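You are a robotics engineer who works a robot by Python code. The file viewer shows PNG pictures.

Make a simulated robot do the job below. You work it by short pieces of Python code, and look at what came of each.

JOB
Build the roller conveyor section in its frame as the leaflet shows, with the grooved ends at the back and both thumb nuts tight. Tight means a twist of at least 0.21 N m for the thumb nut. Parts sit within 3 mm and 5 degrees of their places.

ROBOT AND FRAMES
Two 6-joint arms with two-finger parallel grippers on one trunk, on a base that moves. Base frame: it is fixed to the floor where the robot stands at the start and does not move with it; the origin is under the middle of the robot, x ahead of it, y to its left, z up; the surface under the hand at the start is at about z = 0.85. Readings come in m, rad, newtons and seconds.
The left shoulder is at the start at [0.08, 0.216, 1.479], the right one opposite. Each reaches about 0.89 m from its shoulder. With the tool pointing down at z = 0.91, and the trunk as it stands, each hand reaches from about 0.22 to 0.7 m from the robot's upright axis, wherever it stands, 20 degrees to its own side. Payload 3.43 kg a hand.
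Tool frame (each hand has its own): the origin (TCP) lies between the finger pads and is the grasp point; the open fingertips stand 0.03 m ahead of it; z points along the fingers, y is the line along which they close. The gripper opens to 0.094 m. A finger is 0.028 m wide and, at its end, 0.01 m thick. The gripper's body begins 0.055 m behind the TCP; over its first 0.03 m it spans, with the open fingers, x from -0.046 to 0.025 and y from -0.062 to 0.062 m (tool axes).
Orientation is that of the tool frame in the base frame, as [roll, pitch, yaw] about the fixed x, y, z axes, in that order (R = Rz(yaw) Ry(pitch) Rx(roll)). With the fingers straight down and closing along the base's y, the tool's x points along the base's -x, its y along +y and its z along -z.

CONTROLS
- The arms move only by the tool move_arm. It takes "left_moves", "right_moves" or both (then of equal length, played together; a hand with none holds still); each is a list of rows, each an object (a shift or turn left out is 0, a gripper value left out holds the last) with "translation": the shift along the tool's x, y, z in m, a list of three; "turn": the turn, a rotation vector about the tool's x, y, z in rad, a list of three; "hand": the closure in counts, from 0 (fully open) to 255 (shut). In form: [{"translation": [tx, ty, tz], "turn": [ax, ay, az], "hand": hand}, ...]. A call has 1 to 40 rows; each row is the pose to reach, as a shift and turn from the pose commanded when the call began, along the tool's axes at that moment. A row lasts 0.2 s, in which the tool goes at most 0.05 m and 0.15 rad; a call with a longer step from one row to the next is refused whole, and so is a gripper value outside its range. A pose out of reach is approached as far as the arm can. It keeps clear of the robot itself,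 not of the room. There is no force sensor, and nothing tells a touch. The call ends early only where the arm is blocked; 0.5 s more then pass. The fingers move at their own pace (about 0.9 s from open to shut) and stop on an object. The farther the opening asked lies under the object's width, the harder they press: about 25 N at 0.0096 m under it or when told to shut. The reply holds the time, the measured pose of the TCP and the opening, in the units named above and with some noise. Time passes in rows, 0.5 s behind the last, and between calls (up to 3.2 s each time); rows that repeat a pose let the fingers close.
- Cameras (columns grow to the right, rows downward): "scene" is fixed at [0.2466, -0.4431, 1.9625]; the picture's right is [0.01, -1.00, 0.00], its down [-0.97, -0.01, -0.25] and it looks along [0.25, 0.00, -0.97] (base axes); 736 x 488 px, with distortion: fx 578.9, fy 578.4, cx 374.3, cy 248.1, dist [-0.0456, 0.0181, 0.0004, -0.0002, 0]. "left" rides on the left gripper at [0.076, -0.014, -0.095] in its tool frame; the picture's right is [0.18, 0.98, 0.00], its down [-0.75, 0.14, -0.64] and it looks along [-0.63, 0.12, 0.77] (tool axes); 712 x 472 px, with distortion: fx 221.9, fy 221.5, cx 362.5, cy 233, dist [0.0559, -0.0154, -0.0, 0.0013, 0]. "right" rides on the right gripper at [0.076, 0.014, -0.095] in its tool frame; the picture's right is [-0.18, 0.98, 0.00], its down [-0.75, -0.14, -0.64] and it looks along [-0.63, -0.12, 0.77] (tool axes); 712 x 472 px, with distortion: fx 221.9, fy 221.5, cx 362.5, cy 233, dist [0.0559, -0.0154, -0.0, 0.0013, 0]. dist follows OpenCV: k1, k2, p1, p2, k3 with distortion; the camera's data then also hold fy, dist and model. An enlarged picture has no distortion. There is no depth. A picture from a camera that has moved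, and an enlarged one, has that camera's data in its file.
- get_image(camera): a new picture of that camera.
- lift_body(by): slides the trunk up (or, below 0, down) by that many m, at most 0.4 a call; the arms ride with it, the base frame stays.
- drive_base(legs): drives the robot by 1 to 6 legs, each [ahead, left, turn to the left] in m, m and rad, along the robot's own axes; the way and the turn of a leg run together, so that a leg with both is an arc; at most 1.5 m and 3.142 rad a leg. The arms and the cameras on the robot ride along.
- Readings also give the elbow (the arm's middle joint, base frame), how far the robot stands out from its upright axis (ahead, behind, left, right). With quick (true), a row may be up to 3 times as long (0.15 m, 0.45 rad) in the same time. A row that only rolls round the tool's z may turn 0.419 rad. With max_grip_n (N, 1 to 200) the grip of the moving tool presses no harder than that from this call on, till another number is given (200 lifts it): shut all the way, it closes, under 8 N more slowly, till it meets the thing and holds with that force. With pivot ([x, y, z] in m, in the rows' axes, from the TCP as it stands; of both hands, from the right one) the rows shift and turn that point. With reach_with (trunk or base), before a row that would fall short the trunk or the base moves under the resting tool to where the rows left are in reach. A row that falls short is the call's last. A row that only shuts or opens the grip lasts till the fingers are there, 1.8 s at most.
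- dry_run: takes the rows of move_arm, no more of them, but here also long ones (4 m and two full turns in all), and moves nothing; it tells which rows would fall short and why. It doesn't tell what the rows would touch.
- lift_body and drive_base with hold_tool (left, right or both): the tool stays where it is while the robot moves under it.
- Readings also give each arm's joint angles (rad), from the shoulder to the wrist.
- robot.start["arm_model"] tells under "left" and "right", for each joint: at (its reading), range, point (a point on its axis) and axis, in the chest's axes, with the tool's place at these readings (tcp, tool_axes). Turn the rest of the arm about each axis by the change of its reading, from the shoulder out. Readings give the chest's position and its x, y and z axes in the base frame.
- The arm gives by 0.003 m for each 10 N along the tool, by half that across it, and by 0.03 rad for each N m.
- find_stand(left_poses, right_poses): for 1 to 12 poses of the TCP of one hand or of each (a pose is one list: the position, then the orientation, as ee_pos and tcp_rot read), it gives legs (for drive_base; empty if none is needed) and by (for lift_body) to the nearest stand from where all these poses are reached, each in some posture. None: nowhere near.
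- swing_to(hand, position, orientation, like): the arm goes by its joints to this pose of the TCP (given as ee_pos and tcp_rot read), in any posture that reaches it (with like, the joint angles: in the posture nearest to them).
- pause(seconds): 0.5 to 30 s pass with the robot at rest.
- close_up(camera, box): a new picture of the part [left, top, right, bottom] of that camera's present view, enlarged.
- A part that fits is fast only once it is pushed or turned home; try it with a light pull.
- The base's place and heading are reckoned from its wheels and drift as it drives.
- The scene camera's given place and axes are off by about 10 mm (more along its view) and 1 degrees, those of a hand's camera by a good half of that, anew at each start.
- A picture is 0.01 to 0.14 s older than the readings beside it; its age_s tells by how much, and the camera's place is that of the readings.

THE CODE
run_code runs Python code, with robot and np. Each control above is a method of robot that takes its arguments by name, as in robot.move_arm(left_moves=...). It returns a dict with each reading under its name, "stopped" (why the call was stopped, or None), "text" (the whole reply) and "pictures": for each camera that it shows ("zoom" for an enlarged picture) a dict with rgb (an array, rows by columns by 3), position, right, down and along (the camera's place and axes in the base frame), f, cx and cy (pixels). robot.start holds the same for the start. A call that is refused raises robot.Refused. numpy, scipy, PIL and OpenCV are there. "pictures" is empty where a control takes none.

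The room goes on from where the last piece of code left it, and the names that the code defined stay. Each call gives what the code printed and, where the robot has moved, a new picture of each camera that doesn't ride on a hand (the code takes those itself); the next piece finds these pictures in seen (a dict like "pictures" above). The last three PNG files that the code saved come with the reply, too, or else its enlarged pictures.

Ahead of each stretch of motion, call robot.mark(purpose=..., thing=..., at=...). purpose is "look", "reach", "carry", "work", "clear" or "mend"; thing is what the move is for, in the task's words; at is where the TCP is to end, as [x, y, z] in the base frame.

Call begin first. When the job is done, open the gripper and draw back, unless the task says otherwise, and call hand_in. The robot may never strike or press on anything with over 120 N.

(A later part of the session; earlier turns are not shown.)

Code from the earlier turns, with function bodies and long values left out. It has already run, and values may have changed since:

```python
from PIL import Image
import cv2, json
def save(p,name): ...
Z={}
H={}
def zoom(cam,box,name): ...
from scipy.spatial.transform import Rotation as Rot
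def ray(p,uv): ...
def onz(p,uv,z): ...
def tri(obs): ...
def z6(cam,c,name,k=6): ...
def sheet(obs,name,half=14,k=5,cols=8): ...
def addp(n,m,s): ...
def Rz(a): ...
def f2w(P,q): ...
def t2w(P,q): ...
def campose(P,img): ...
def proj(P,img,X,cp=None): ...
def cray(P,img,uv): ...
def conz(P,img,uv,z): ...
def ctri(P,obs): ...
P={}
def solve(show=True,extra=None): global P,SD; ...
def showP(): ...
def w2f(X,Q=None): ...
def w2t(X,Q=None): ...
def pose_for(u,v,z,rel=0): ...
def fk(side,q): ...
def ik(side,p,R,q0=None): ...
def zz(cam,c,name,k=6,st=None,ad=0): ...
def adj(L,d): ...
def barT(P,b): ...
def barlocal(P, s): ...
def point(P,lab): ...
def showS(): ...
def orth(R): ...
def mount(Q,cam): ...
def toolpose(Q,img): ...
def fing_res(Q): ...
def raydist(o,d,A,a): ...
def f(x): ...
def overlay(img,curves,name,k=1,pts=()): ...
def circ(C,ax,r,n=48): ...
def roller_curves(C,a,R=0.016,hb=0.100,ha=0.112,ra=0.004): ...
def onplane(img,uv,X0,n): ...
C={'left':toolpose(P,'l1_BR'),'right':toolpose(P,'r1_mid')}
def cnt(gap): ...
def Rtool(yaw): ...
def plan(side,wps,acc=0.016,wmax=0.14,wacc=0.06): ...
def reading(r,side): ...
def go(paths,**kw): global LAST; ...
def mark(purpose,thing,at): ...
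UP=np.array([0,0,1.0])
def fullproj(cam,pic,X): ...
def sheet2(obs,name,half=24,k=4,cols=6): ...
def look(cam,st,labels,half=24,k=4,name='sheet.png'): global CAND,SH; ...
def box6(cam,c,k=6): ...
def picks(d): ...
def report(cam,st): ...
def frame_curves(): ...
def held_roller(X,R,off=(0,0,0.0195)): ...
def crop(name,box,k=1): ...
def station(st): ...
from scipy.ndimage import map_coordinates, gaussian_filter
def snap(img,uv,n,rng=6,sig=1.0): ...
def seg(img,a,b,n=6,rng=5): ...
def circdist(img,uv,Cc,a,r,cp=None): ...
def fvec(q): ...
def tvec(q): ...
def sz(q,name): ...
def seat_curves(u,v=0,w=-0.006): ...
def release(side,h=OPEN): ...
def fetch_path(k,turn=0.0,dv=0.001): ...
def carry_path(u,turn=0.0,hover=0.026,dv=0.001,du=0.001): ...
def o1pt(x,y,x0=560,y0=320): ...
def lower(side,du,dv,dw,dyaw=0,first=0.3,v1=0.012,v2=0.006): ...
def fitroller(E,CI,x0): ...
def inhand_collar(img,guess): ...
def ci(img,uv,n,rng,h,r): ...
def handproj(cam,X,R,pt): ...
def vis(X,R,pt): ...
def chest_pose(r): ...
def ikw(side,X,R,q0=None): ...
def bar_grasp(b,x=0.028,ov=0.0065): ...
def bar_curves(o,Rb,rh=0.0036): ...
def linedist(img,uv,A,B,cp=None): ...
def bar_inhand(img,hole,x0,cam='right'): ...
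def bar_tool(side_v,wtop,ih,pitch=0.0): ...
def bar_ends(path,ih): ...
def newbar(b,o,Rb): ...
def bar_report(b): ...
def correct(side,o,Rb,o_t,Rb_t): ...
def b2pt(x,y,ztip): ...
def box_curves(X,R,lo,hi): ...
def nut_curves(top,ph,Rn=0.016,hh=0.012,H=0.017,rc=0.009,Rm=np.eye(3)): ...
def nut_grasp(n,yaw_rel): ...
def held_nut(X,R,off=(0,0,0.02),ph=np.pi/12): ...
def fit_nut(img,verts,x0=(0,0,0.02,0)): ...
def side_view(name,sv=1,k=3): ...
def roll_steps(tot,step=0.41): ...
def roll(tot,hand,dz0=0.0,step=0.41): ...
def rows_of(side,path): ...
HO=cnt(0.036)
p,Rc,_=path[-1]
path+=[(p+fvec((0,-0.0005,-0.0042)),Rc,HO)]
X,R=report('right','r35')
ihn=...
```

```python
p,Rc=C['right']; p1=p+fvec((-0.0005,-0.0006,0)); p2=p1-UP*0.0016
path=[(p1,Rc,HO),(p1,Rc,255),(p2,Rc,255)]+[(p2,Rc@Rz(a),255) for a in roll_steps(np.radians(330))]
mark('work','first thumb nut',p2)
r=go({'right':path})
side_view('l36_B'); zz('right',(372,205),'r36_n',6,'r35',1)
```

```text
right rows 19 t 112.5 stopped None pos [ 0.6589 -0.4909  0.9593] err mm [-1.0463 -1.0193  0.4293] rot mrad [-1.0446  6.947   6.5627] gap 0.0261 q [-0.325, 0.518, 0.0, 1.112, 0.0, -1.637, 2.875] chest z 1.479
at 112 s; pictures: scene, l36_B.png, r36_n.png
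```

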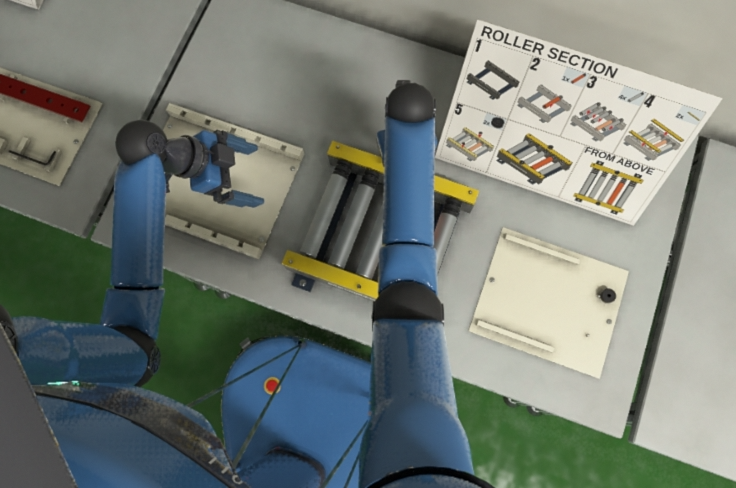

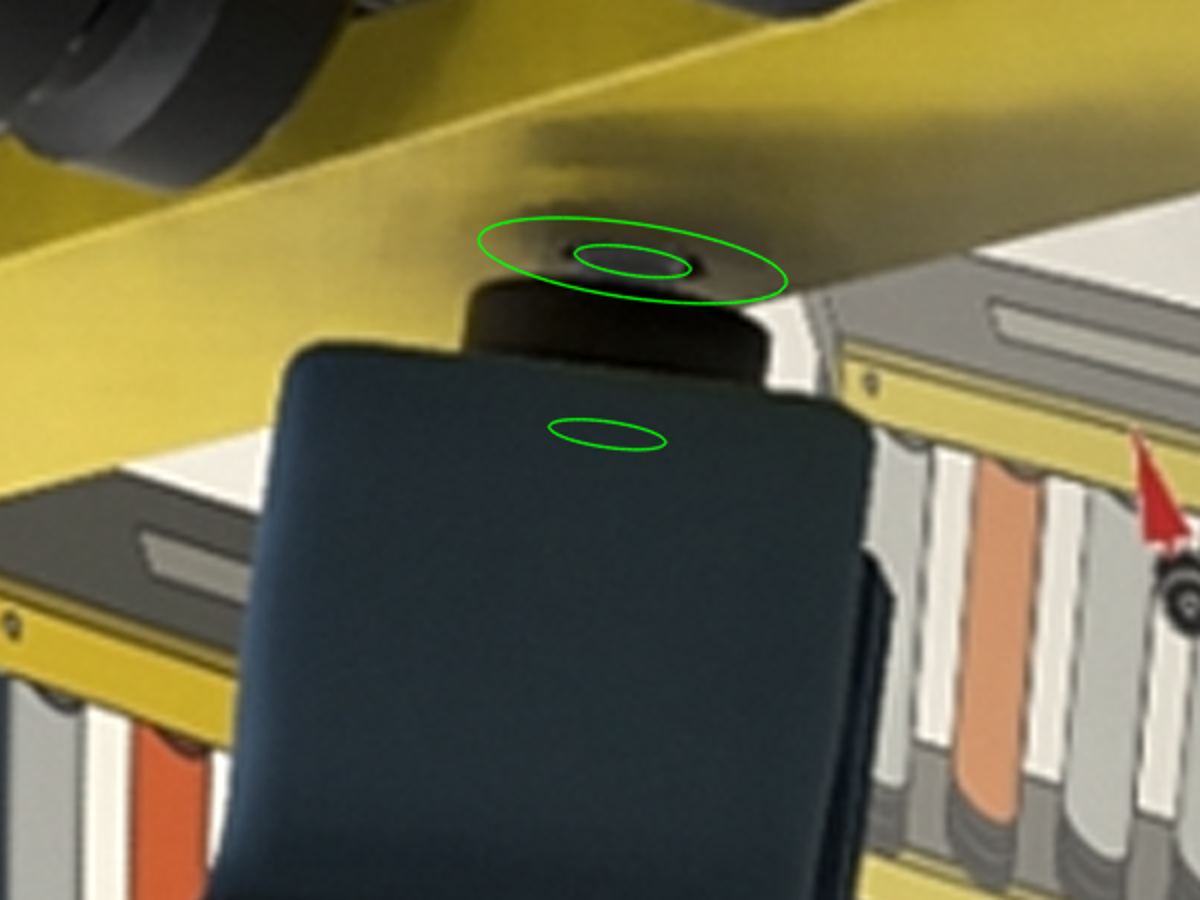

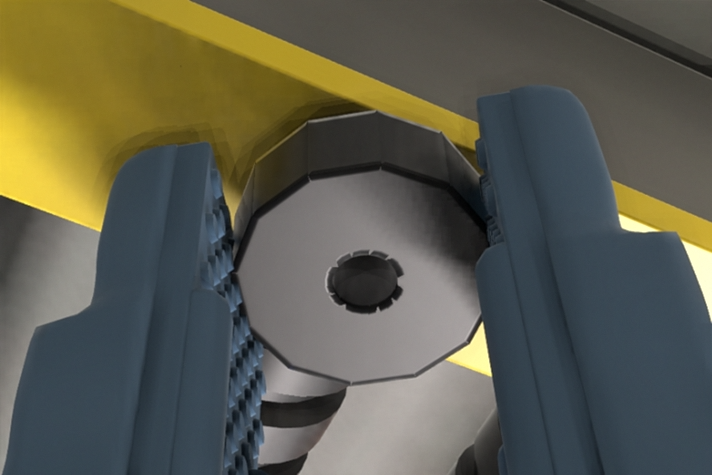

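```python
def stroke(deg=330,press=0.001,back=330,shift=(0,0,0)):
    p,Rc=C['right']; Rb=Rc@Rz(-np.radians(back)); p1=p+fvec(shift); p2=p1-UP*press
    path=[(p,Rc,HO)]+[(p,Rc@Rz(a),HO) for a in roll_steps(-np.radians(back))]
    if np.any(shift): path+=[(p1,Rb,HO)]
    path+=[(p1,Rb,255),(p2,Rb,255)]+[(p2,Rb@Rz(a),255) for a in roll_steps(np.radians(deg))]
    return path
for i in range(2):
    path=stroke(); mark('work','first thumb nut',path[-1][0])
    r=go({'right':path})
    side_view(f'l37_{i}')
    if r['stopped']: break
zz('right',(372,205),'r37_n',6,'r35',1)
```

```text
right rows 35 t 121.2 stopped None pos [ 0.6594 -0.4922  0.9574] err mm [-0.5463 -2.3193 -0.4707] rot mrad [-0.1014  3.0563 -4.4361] gap 0.025 q [-0.325, 0.513, 0.0, 1.114, -0.002, -1.632, 2.885] chest z 1.4785
right rows 35 t 129.8 stopped None pos [ 0.6599 -0.4921  0.9572] err mm [-0.0463 -2.2193  0.3293] rot mrad [0.4018 5.2321 2.5608] gap 0.0269 q [-0.325, 0.515, 0.0, 1.11, 0.0, -1.628, 2.88] chest z 1.4785
at 130 s; pictures: scene, l37_0.png, l37_1.png, r37_n.png
```

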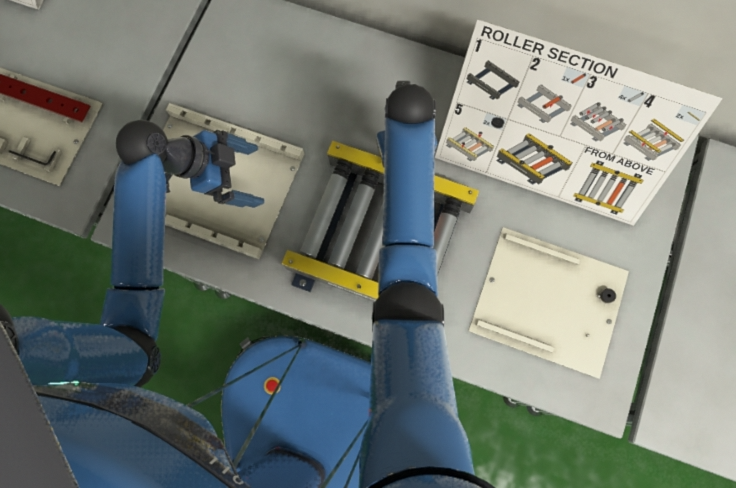

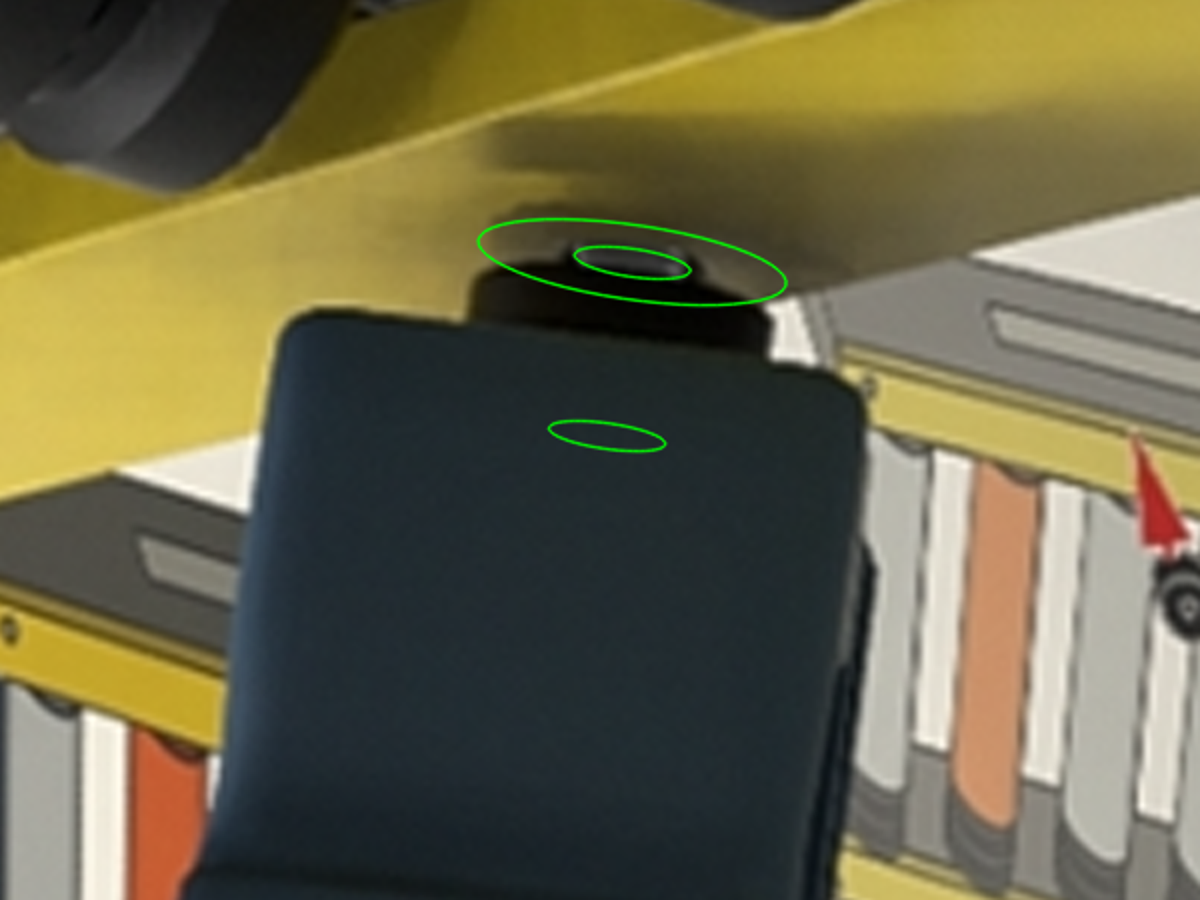

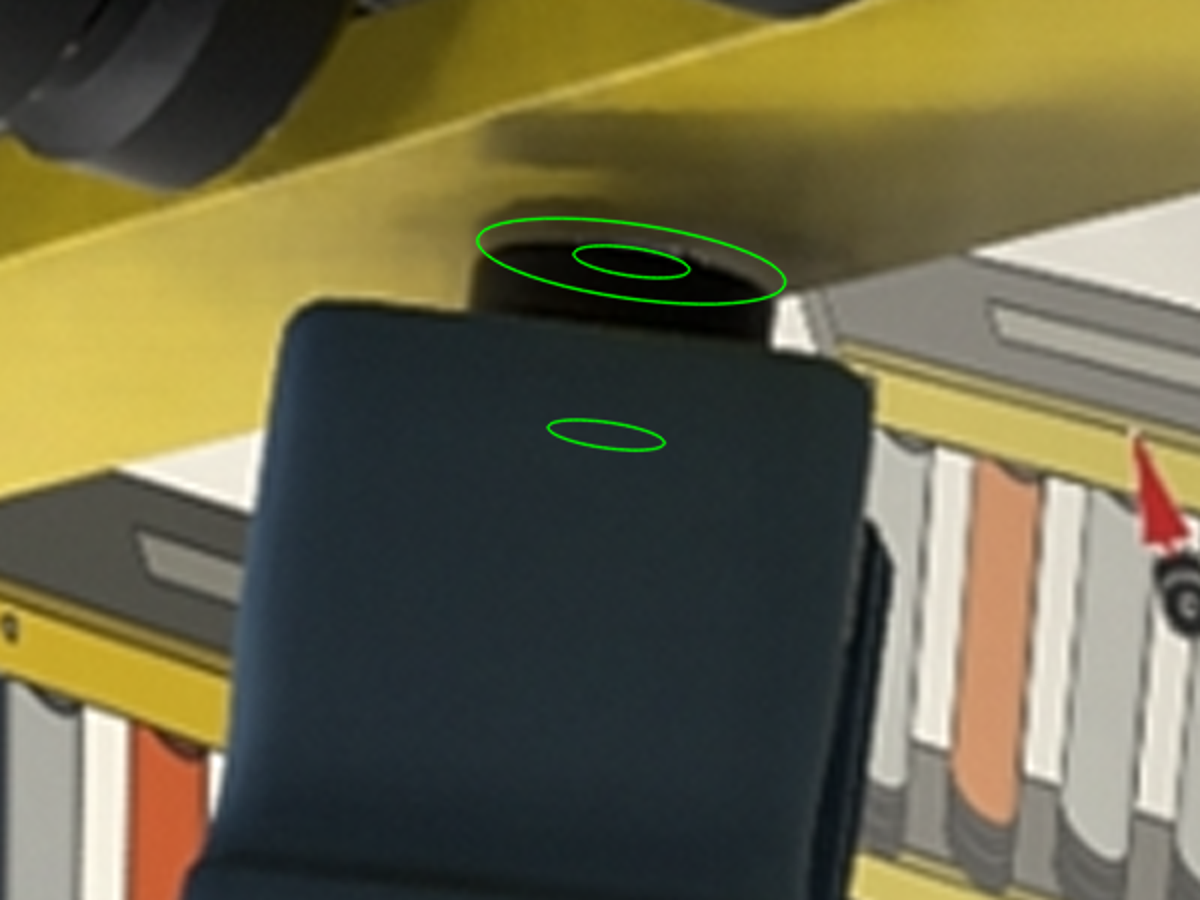

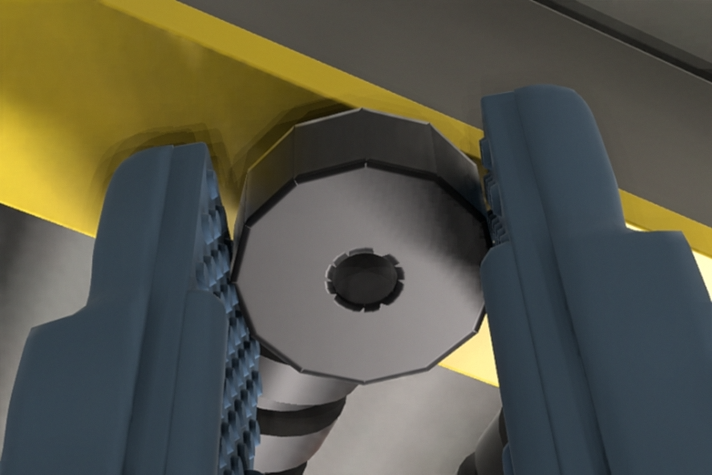

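```python
path=stroke(press=0.0009); mark('work','first thumb nut',path[-1][0])
r=go({'right':path})
side_view('l38'); zz('right',(372,205),'r38_n',6,'r35',1)
```

```text
right rows 35 t 138.8 stopped None pos [ 0.6595 -0.4914  0.9544] err mm [-0.4463 -1.5193 -1.5707] rot mrad [-0.819   5.9733  8.563 ] gap 0.0264 q [-0.325, 0.517, 0.0, 1.107, 0.0, -1.628, 2.875] chest z 1.4793
at 139 s; pictures: scene, l38.png, r38_n.png
```

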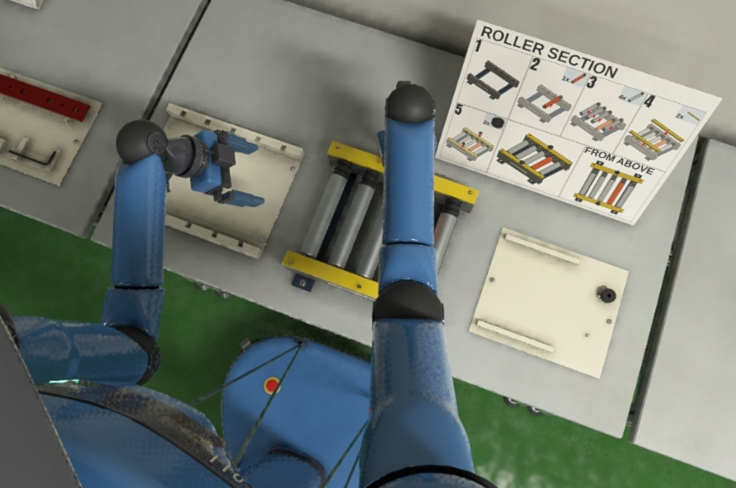

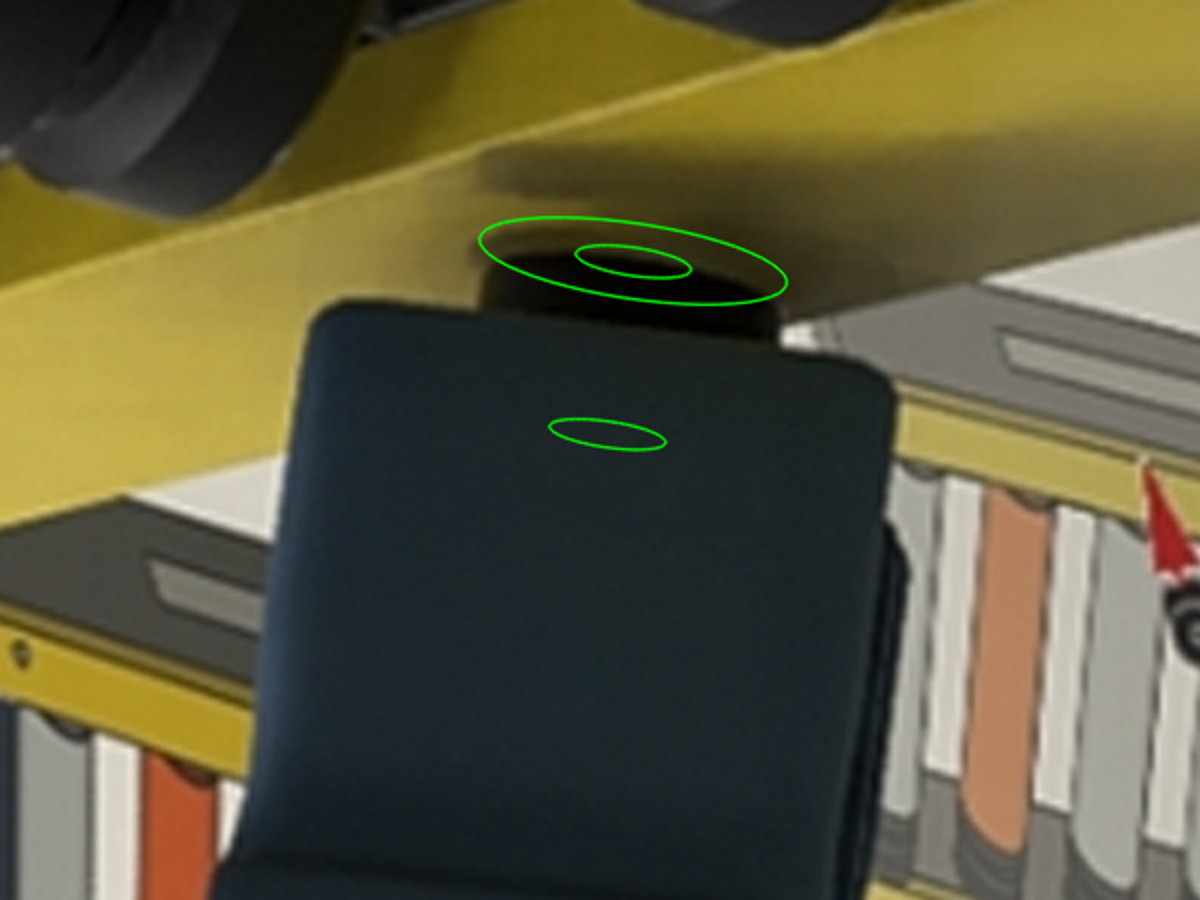

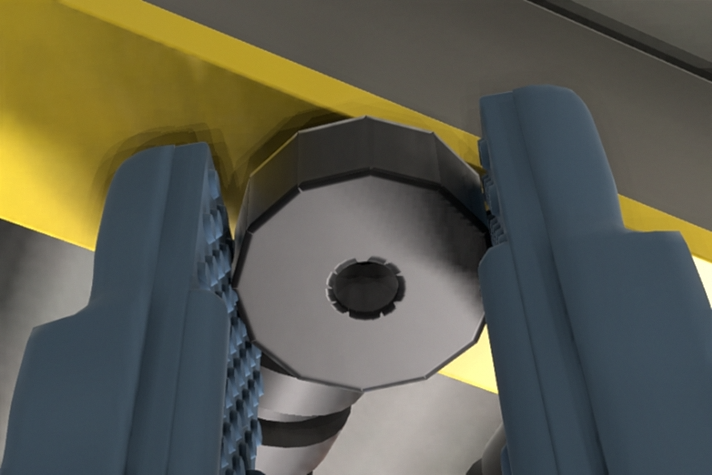

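```python
def lag(r):
    X,R=reading(r,'right'); return Rot.from_matrix(R@C['right'][1].T).as_rotvec()[2]*1000
path=stroke(deg=105,press=0.0002,back=210); mark('work','first thumb nut',path[-1][0])
r=go({'right':path})
j7c=2.8785-np.radians(105); print('lag',lag(r),'j7 lag',(j7c-r['right_joint angles'][6])*1000)
side_view('l39'); zz('right',(372,205),'r39_n',6,'r35',1)
```

```text
right rows 19 t 144.5 stopped None pos [ 0.659  -0.4918  0.9546] err mm [-0.9463 -1.9193 -1.1707] rot mrad [-2.1138  1.8039  7.9678] gap 0.0269 q [-0.326, 0.513, 0.0, 1.112, -0.005, -1.627, 1.042] chest z 1.4783
lag 7.967773197241303 j7 lag 3.904285405953667
at 144 s; pictures: scene, l39.png, r39_n.png
```

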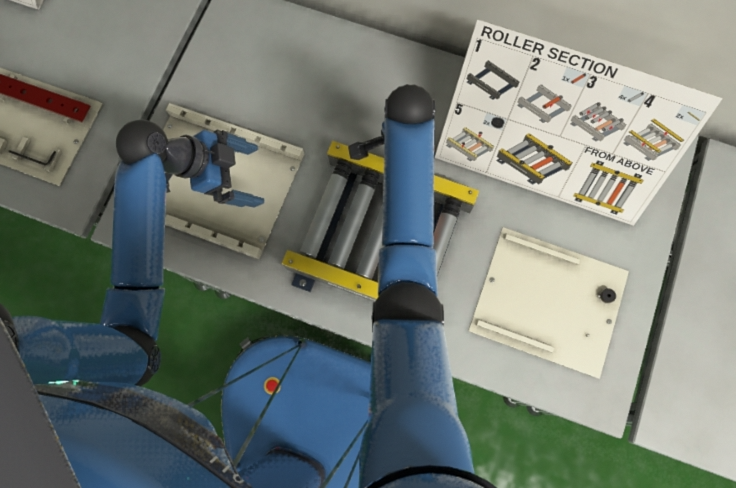

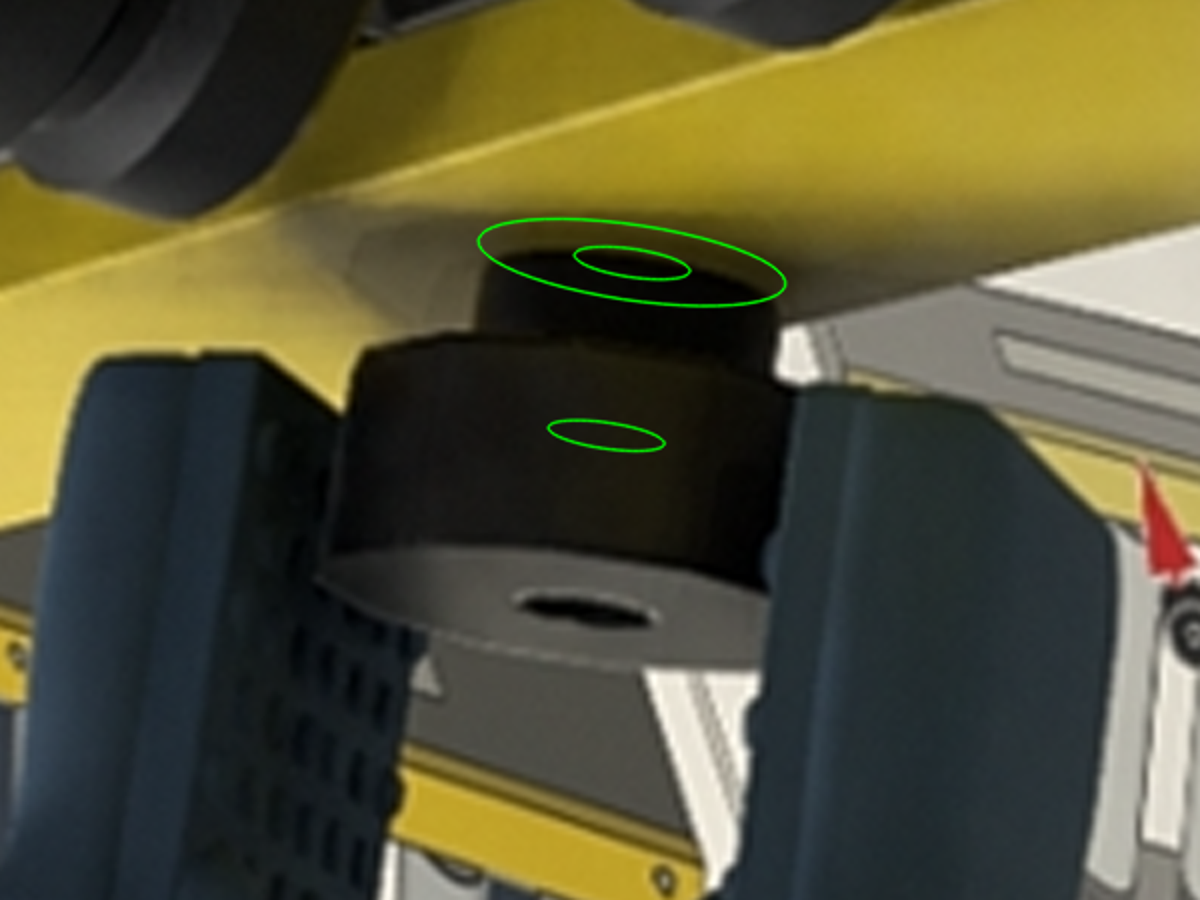

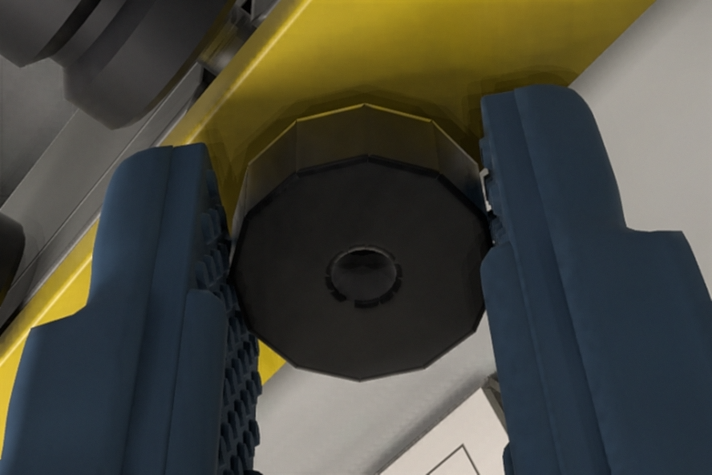

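```python
def turn_more(deg):
    global j7c
    p,Rc=C['right']; n=max(2,int(np.ceil(deg/12)))
    r=go({'right':[(p,Rc@Rz(np.radians(deg)*(i+1)/n),255) for i in range(n)]}); j7c+=np.radians(deg)
    jl=(j7c-r['right_joint angles'][6])*1000; print('  lag',round(lag(r),1),'j7 lag',round(jl,1),'gap',r['right_finger_gap']); return r,jl
mark('work','first thumb nut',C['right'][0])
ims=[]
for i in range(3):
    r,jl=turn_more(30)
    ims.append(np.asarray(robot.close_up(camera='right',box=box6('right',(372,205)))['pictures']['zoom']['rgb'])[80:420,200:530])
    if jl>8 or r['stopped']: break
Image.fromarray(np.clip((np.hstack(ims)/255.)**0.6*255,0,255).astype(np.uint8)).save('steps.png')
```

```text
right rows 3 t 145.4 stopped None pos [ 0.6585 -0.4903  0.9553] err mm [-1.4463 -0.4193 -0.4707] rot mrad [-6.8431  5.7836  7.5482] gap 0.0267 q [-0.33, 0.515, 0.0, 1.108, -0.009, -1.628, 1.571] chest z 1.4783
  lag 7.5 j7 lag -1.5 gap 0.0267
right rows 3 t 146.3 stopped None pos [ 0.6586 -0.489   0.9547] err mm [-1.3463  0.8807 -1.0707] rot mrad [-0.1495  5.4836  7.1597] gap 0.0254 q [-0.326, 0.518, 0.0, 1.103, 0.0, -1.627, 2.091] chest z 1.4784
  lag 7.2 j7 lag 2.1 gap 0.0254
right rows 3 t 147.2 stopped None pos [ 0.6611 -0.4902  0.9559] err mm [ 1.1537 -0.3193  0.1293] rot mrad [0.0458 1.1615 6.7651] gap 0.0254 q [-0.326, 0.515, 0.0, 1.108, -0.002, -1.623, 2.616] chest z 1.4782
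  lag 6.8 j7 lag 0.7 gap 0.0254
at 147 s; pictures: scene, steps.png
```

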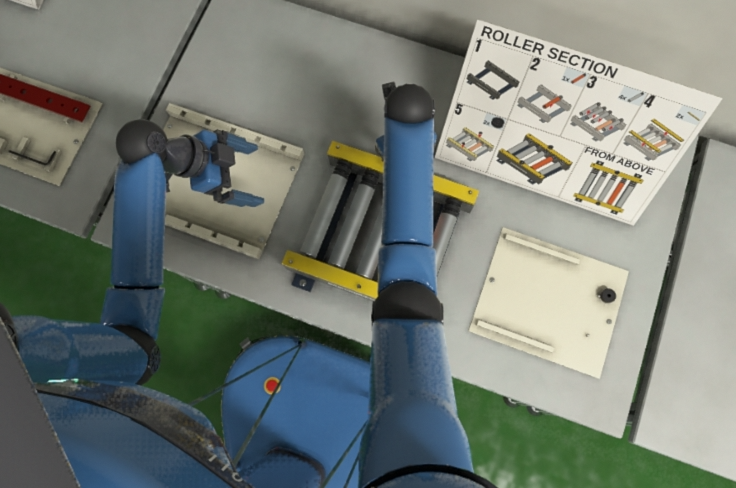

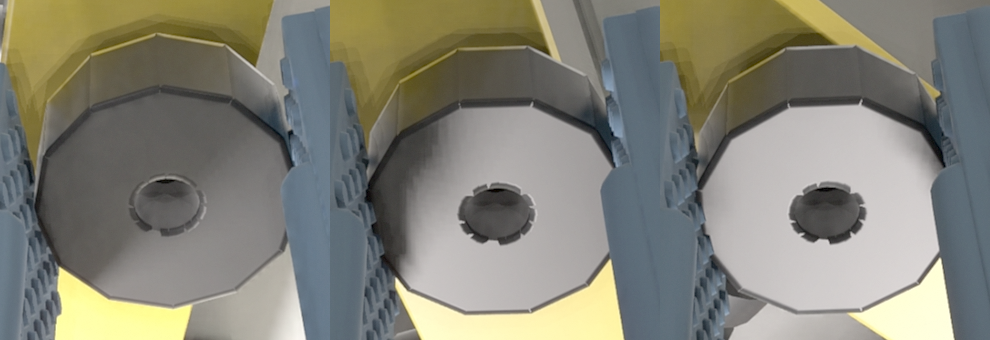

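```python
def nut_top_view(rgb,pic,org=(0,0),c0=None,half=0.016,n=400):
    mo,mR=mount(P,'right')
    def pr(x,y,z=0.020):
        q=(np.stack([x,y,np.full_like(x,z)],-1)-mo)@mR
        return pic['f']*q[...,0]/q[...,2]+pic['cx']-org[0],pic['f']*q[...,1]/q[...,2]+pic['cy']-org[1]
    d=mR@np.array([(c0[0]+org[0]-pic['cx'])/pic['f'],(c0[1]+org[1]-pic['cy'])/pic['f'],1]); c=mo+d*(0.020-mo[2])/d[2]
    g=np.linspace(-half,half,n); yy,xx=np.meshgrid(g,-g)   # seen from above: tool +y to the right, +x up
    u,v=pr(c[0]+xx,c[1]+yy)
    a=cv2.remap(np.asarray(rgb).astype(np.float32),u.astype(np.float32),v.astype(np.float32),cv2.INTER_CUBIC)
    lo,hi=np.percentile(a,1),np.percentile(a,99); return (np.clip((a-lo)/(hi-lo),0,1)**0.6*255).astype(np.uint8)
pic=Z['r39_n']
items=[(Z['r37_n']['rgb'],(0,0),(365,280)),(Z['r38_n']['rgb'],(0,0),(365,288)),(Z['r39_n']['rgb'],(0,0),(364,276))]+[(im,(200,80),c) for im,c in zip(ims,[(168,205),(168,213),(167,213)])]
tv=[nut_top_view(a,pic,o,c,0.0055,300) for a,o,c in items]
Image.fromarray(np.vstack([np.hstack(tv[:3]),np.hstack(tv[3:])])).save('ring.png')
tv=[nut_top_view(a,pic,o,c,0.016,300) for a,o,c in items]
Image.fromarray(np.vstack([np.hstack(tv[:3]),np.hstack(tv[3:])])).save('ring2.png')
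side_view('l40')
```

```text
at 147 s; pictures: ring.png, ring2.png, l40.png
```

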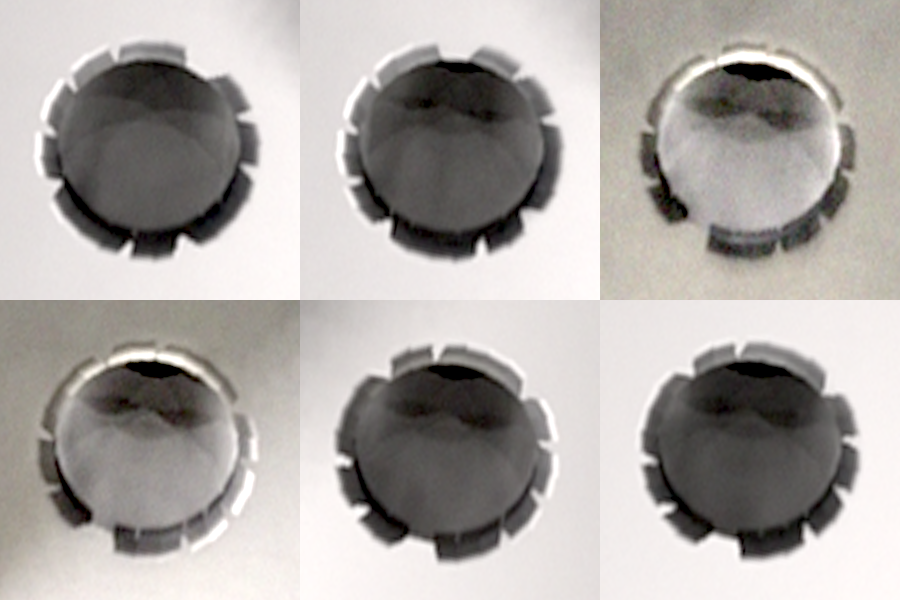

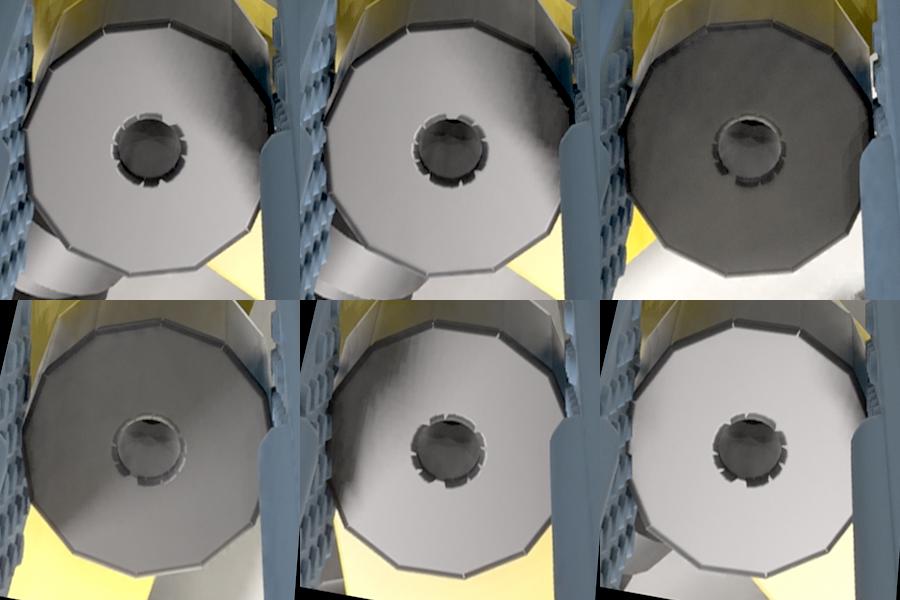

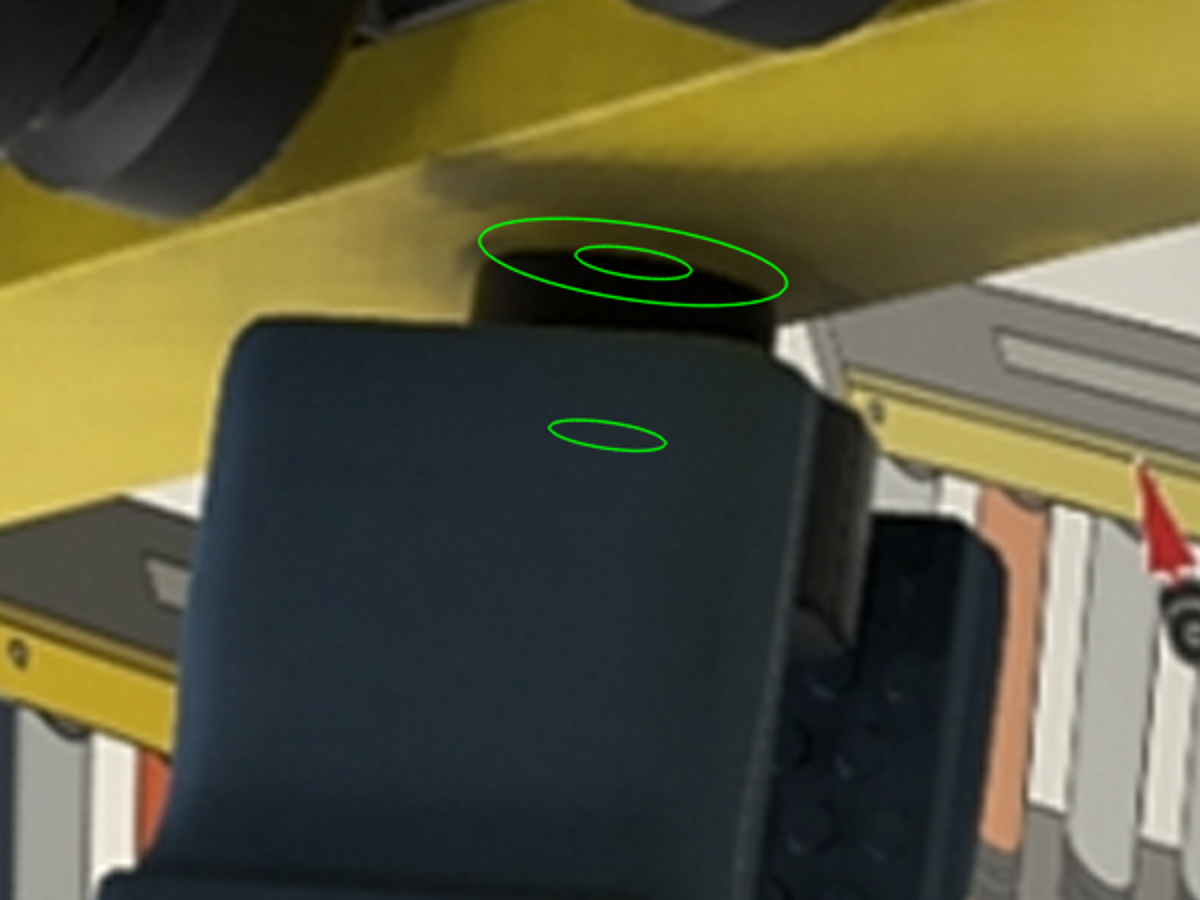

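```python
def nut_snap():
    p=robot.close_up(camera='right',box=box6('right',(372,205)))['pictures']['zoom']; return p
def find_hole(p):
    g=gaussian_filter(np.asarray(p['rgb'],float).mean(2),1.0); gy,gx=np.gradient(g); best=None
    t=np.linspace(0,2*np.pi,72,endpoint=False)
    for cx in np.arange(352,380,1.0):
        for cy in np.arange(260,305,1.0):
            x,y=cx+32*np.cos(t),cy+26.5*np.sin(t)
            s=np.sqrt(np.abs(map_coordinates(gx,[y,x],order=1)*np.cos(t)+map_coordinates(gy,[y,x],order=1)*np.sin(t))).sum()
            if best is None or s>best[0]: best=(s,cx,cy)
    return best[1:]
def rings(ps,name='ring.png'):
    cs=[find_hole(p) for p in ps]; print(cs)
    Image.fromarray(np.vstack([np.hstack([nut_top_view(p['rgb'],p,(0,0),c,h,300) for p,c in zip(ps,cs)]) for h in(0.0055,0.016)])).save(name)
p,Rc=C['right']; back=np.radians(203); Rb=Rc@Rz(-back)
path=[(p,Rc,HO)]+[(p,Rc@Rz(a),HO) for a in roll_steps(-back)]+[(p,Rb,255)]
mark('work','first thumb nut',p)
r=go({'right':path}); j7c-=back; SN=[nut_snap()]
r,jl=turn_more(60); SN.append(nut_snap())
rings(SN); side_view('l41')
```

```text
right rows 12 t 151.5 stopped None pos [ 0.6594 -0.4899  0.9557] err mm [-0.5463 -0.0193 -0.0707] rot mrad [-4.2694  2.6689  0.9338] gap 0.027 q [-0.328, 0.517, 0.0, 1.105, -0.005, -1.627, -0.922] chest z 1.4784
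right rows 5 t 152.9 stopped None pos [ 0.6603 -0.4903  0.9563] err mm [ 0.3537 -0.4193  0.5293] rot mrad [-5.8219 -1.1764 18.9389] gap 0.0251 q [-0.328, 0.517, 0.0, 1.107, -0.007, -1.621, 0.105] chest z 1.4785
  lag 18.9 j7 lag 15.9 gap 0.0251
[(np.float64(362.0), np.float64(267.0)), (np.float64(361.0), np.float64(262.0))]
at 153 s; pictures: scene, ring.png, l41.png
```

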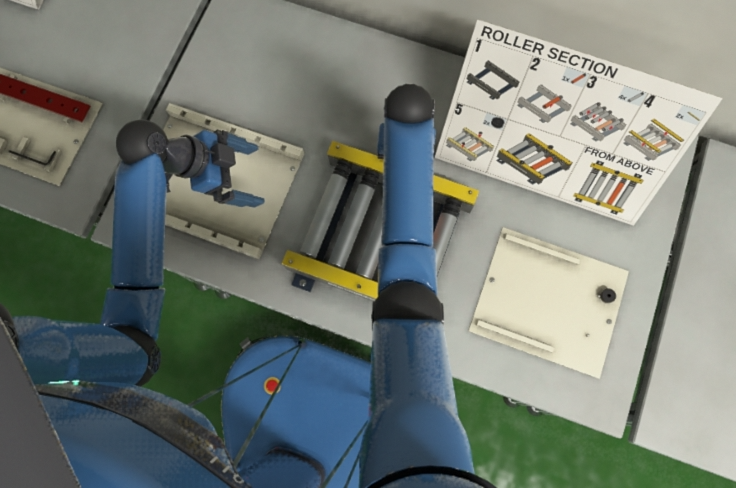

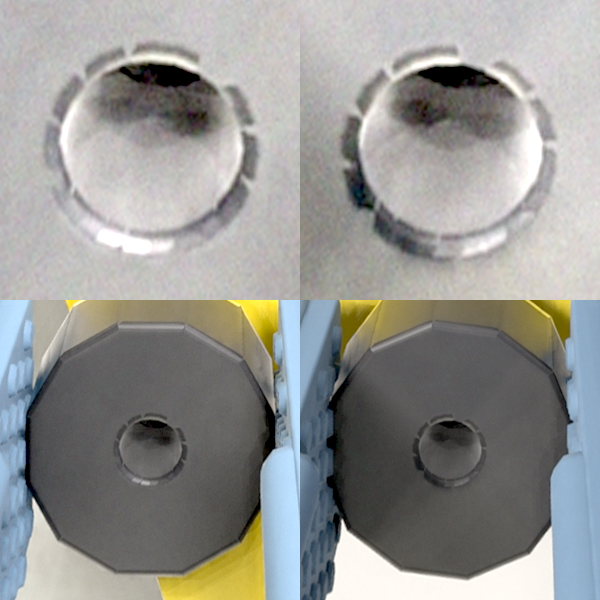

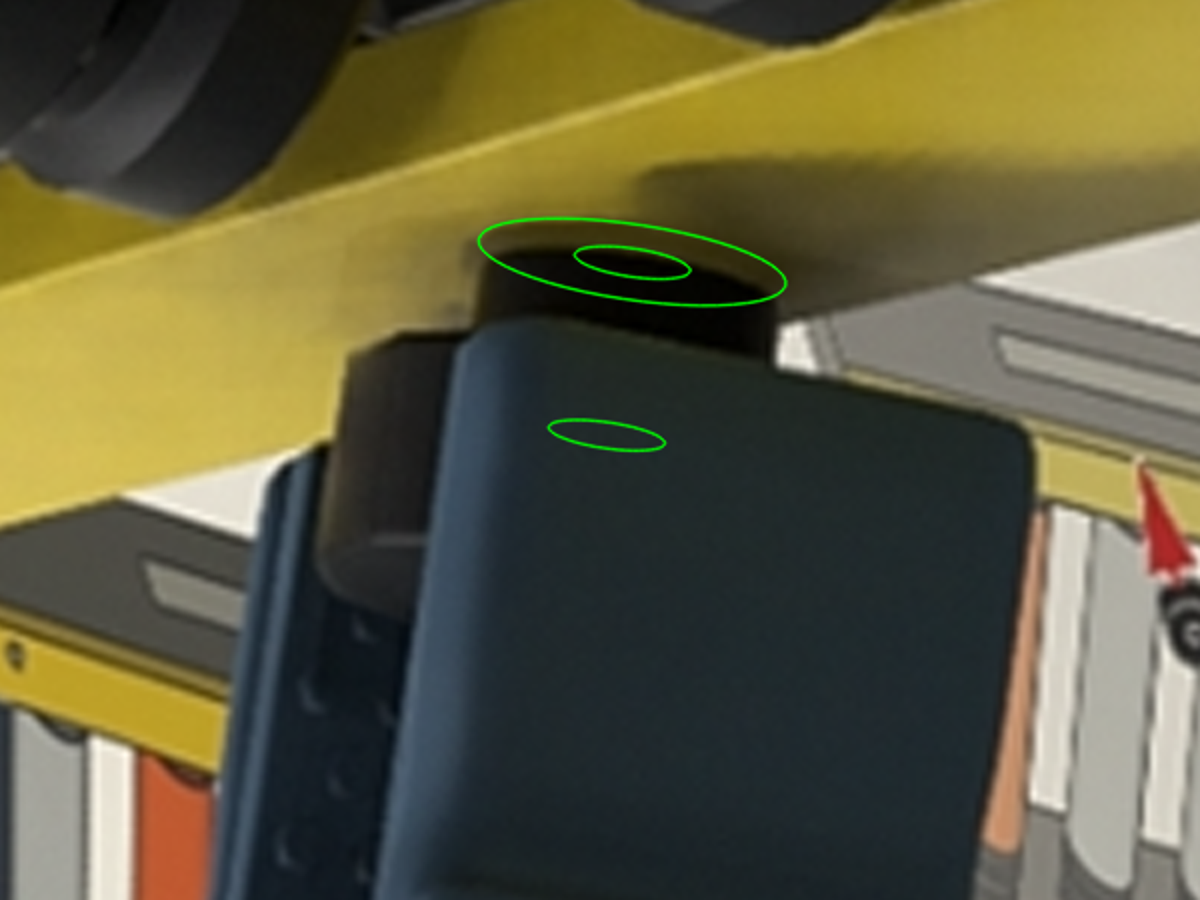

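```python
mark('clear','first thumb nut',C['right'][0]+UP*0.03)
r=go({'right':release('right',cnt(0.04))}); print('lag when free',lag(r),(j7c-r['right_joint angles'][6])*1000)
SN.append(nut_snap()); rings(SN)
GN,RN=nut_grasp('Xn2',np.radians(106))
p=C['right'][0]; up=p.copy(); up[2]=P['fz']+0.078; ab=GN.copy(); ab[2]=P['fz']+0.055
path=plan('right',[dict(p=up,r=0.03,rin=0.014,v=0.025),dict(p=ab,r=0.06,rout=0.04,R=RN),dict(p=GN+UP*0.022,v=0.025)])
print(np.array([w2f(p[0]) for p in path]))
t=robot.dry_run(right_moves=rows_of('right',path))['text']; print(t)
if t.startswith('every row'):
    mark('reach','second thumb nut',GN)
    r=go({'right':path})
    look('right','r42',['Xn2','Xp1','Xp2'],half=64,k=2)
    save(H['r42'],'right42.png')
```

```text
right rows 1 t 154.4 stopped None pos [ 0.6605 -0.4904  0.9546] err mm [ 0.5537 -0.5193 -1.1707] rot mrad [-6.82   -0.9749  1.938 ] gap 0.0402 q [-0.326, 0.515, 0.0, 1.107, -0.007, -1.621, 0.124] chest z 1.4787
lag when free 1.9379707501875643 -3.120218151041354
[(np.float64(362.0), np.float64(267.0)), (np.float64(361.0), np.float64(262.0)), (np.float64(363.0), np.float64(273.0))]
[[-0.001   0.1228  0.0537]
 [ 0.0052  0.1216  0.0736]
 [ 0.0209  0.1185  0.0766]
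 [ 0.0497  0.1129  0.0754]
 [ 0.0878  0.1054  0.0735]
 [ 0.1261  0.0979  0.0715]
 [ 0.1644  0.0904  0.0696]
 [ 0.2027  0.0828  0.0676]
 [ 0.241   0.0753  0.0657]
 [ 0.2793  0.0678  0.0637]
 [ 0.3176  0.0603  0.0617]
 [ 0.3559  0.0528  0.0598]
 [ 0.3934  0.0454  0.0579]
 [ 0.414   0.0414  0.0549]
 [ 0.4286  0.0385  0.0497]
 [ 0.4461  0.0351  0.0329]
 [ 0.4499  0.0343  0.011 ]
 [ 0.4499  0.0343  0.003 ]]
every row is in reach
right rows 18 t 158.5 stopped None pos [ 0.4225 -0.8846  0.9133] err mm [ 2.8046 -3.1089  0.2264] rot mrad [-2.8709  1.8151  1.0787] gap 0.0402 q [0.597, 0.436, 0.0, 1.105, -0.002, -1.541, -2.447] chest z 1.4787
camera-reading tool minus commanded [ 0.7391 -2.6562  0.1783] [-2.832   1.8806  0.5086]
at 159 s; pictures: scene, ring.png, sheet.png, right42.png
```

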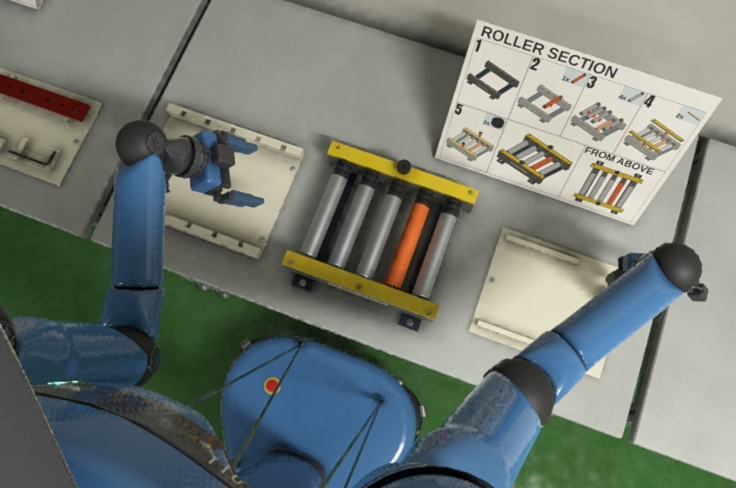

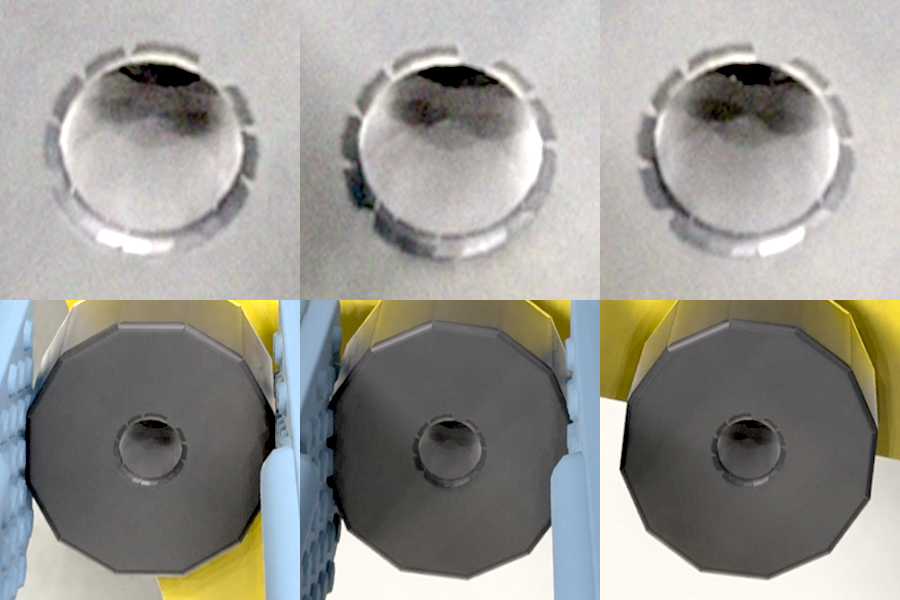

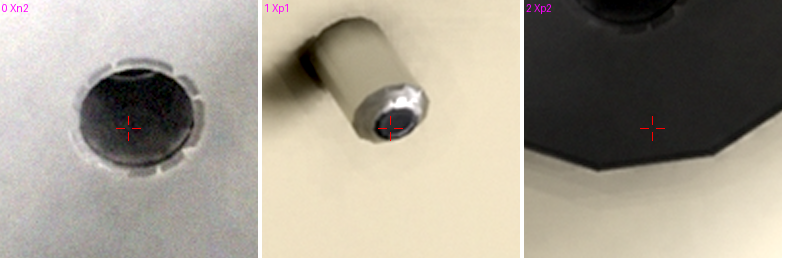

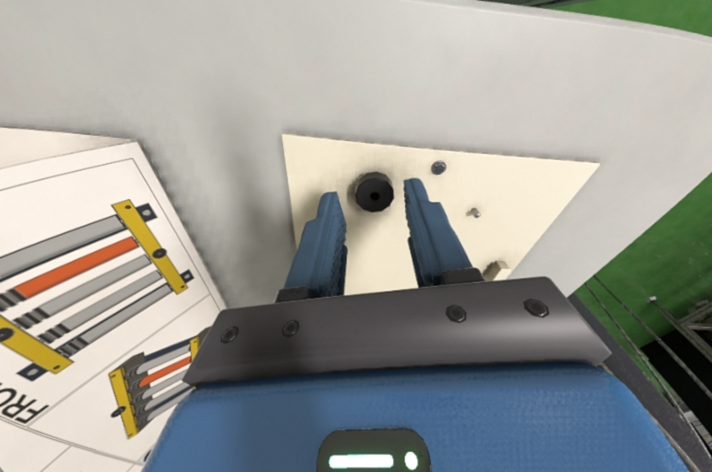

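```python
picks({0:(137,117),1:(394,124)})
solve(False,fing_res); X,R=report('right','r42')
GN,RN=nut_grasp('Xn2',np.radians(106)); print('nut in tool',(point(P,'Xn2')-X)@R*1000,'peg',(point(P,'Xp2')-X)@R*1000)
p,Rc=C['right']; tgt_=p+GN-X
path=plan('right',[dict(p=tgt_+UP*0.012,r=0.003,v=0.01),dict(p=tgt_,v=0.008)])
mark('reach','second thumb nut',GN)
r=go({'right':path+[(tgt_,Rc,255)]})
station('r43'); zz('right',(372,205),'r43_n',6,'r43',1)
X,R=toolpose(P,'r43_n'); overlay('r43_n',held_nut(X,R),'o1.png',1.5)
```

```text
rms px 0.6265608467577015
   ('s_FR', 'FR_o', (513, 326)) [-0.1153  2.5488]
   ('l1_BR', 'BR_s', (124, 206)) [-1.0409 -2.2352]
   ('l20_FL_pin', 'FL_pin', (np.float64(362.90253600192636), np.float64(242.01279180000554))) [3.4598 1.3458]
tool in frame [451.8855  36.4101   3.8363] in tray [811.7487  46.3046  34.8451] 
 minus commanded [ 1.1963 -2.6081  0.8324] [-3.0657  1.5913  1.4241] station [ 0.4626  0.0528  0.657  -0.2328 -0.288   0.9161]
nut in tool [-2.5661  1.3823 42.9217] peg [-18.228    1.4928  50.8318]
right rows 5 t 160.3 stopped None pos [ 0.4186 -0.8803  0.891 ] err mm [ 0.1594 -1.3396  0.8542] rot mrad [-2.8709  1.8151  1.0787] gap 0.0263 q [0.599, 0.433, 0.0, 1.037, -0.002, -1.47, -2.447] chest z 1.4787
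at 160 s; pictures: scene, r43_n.png, o1.png
```

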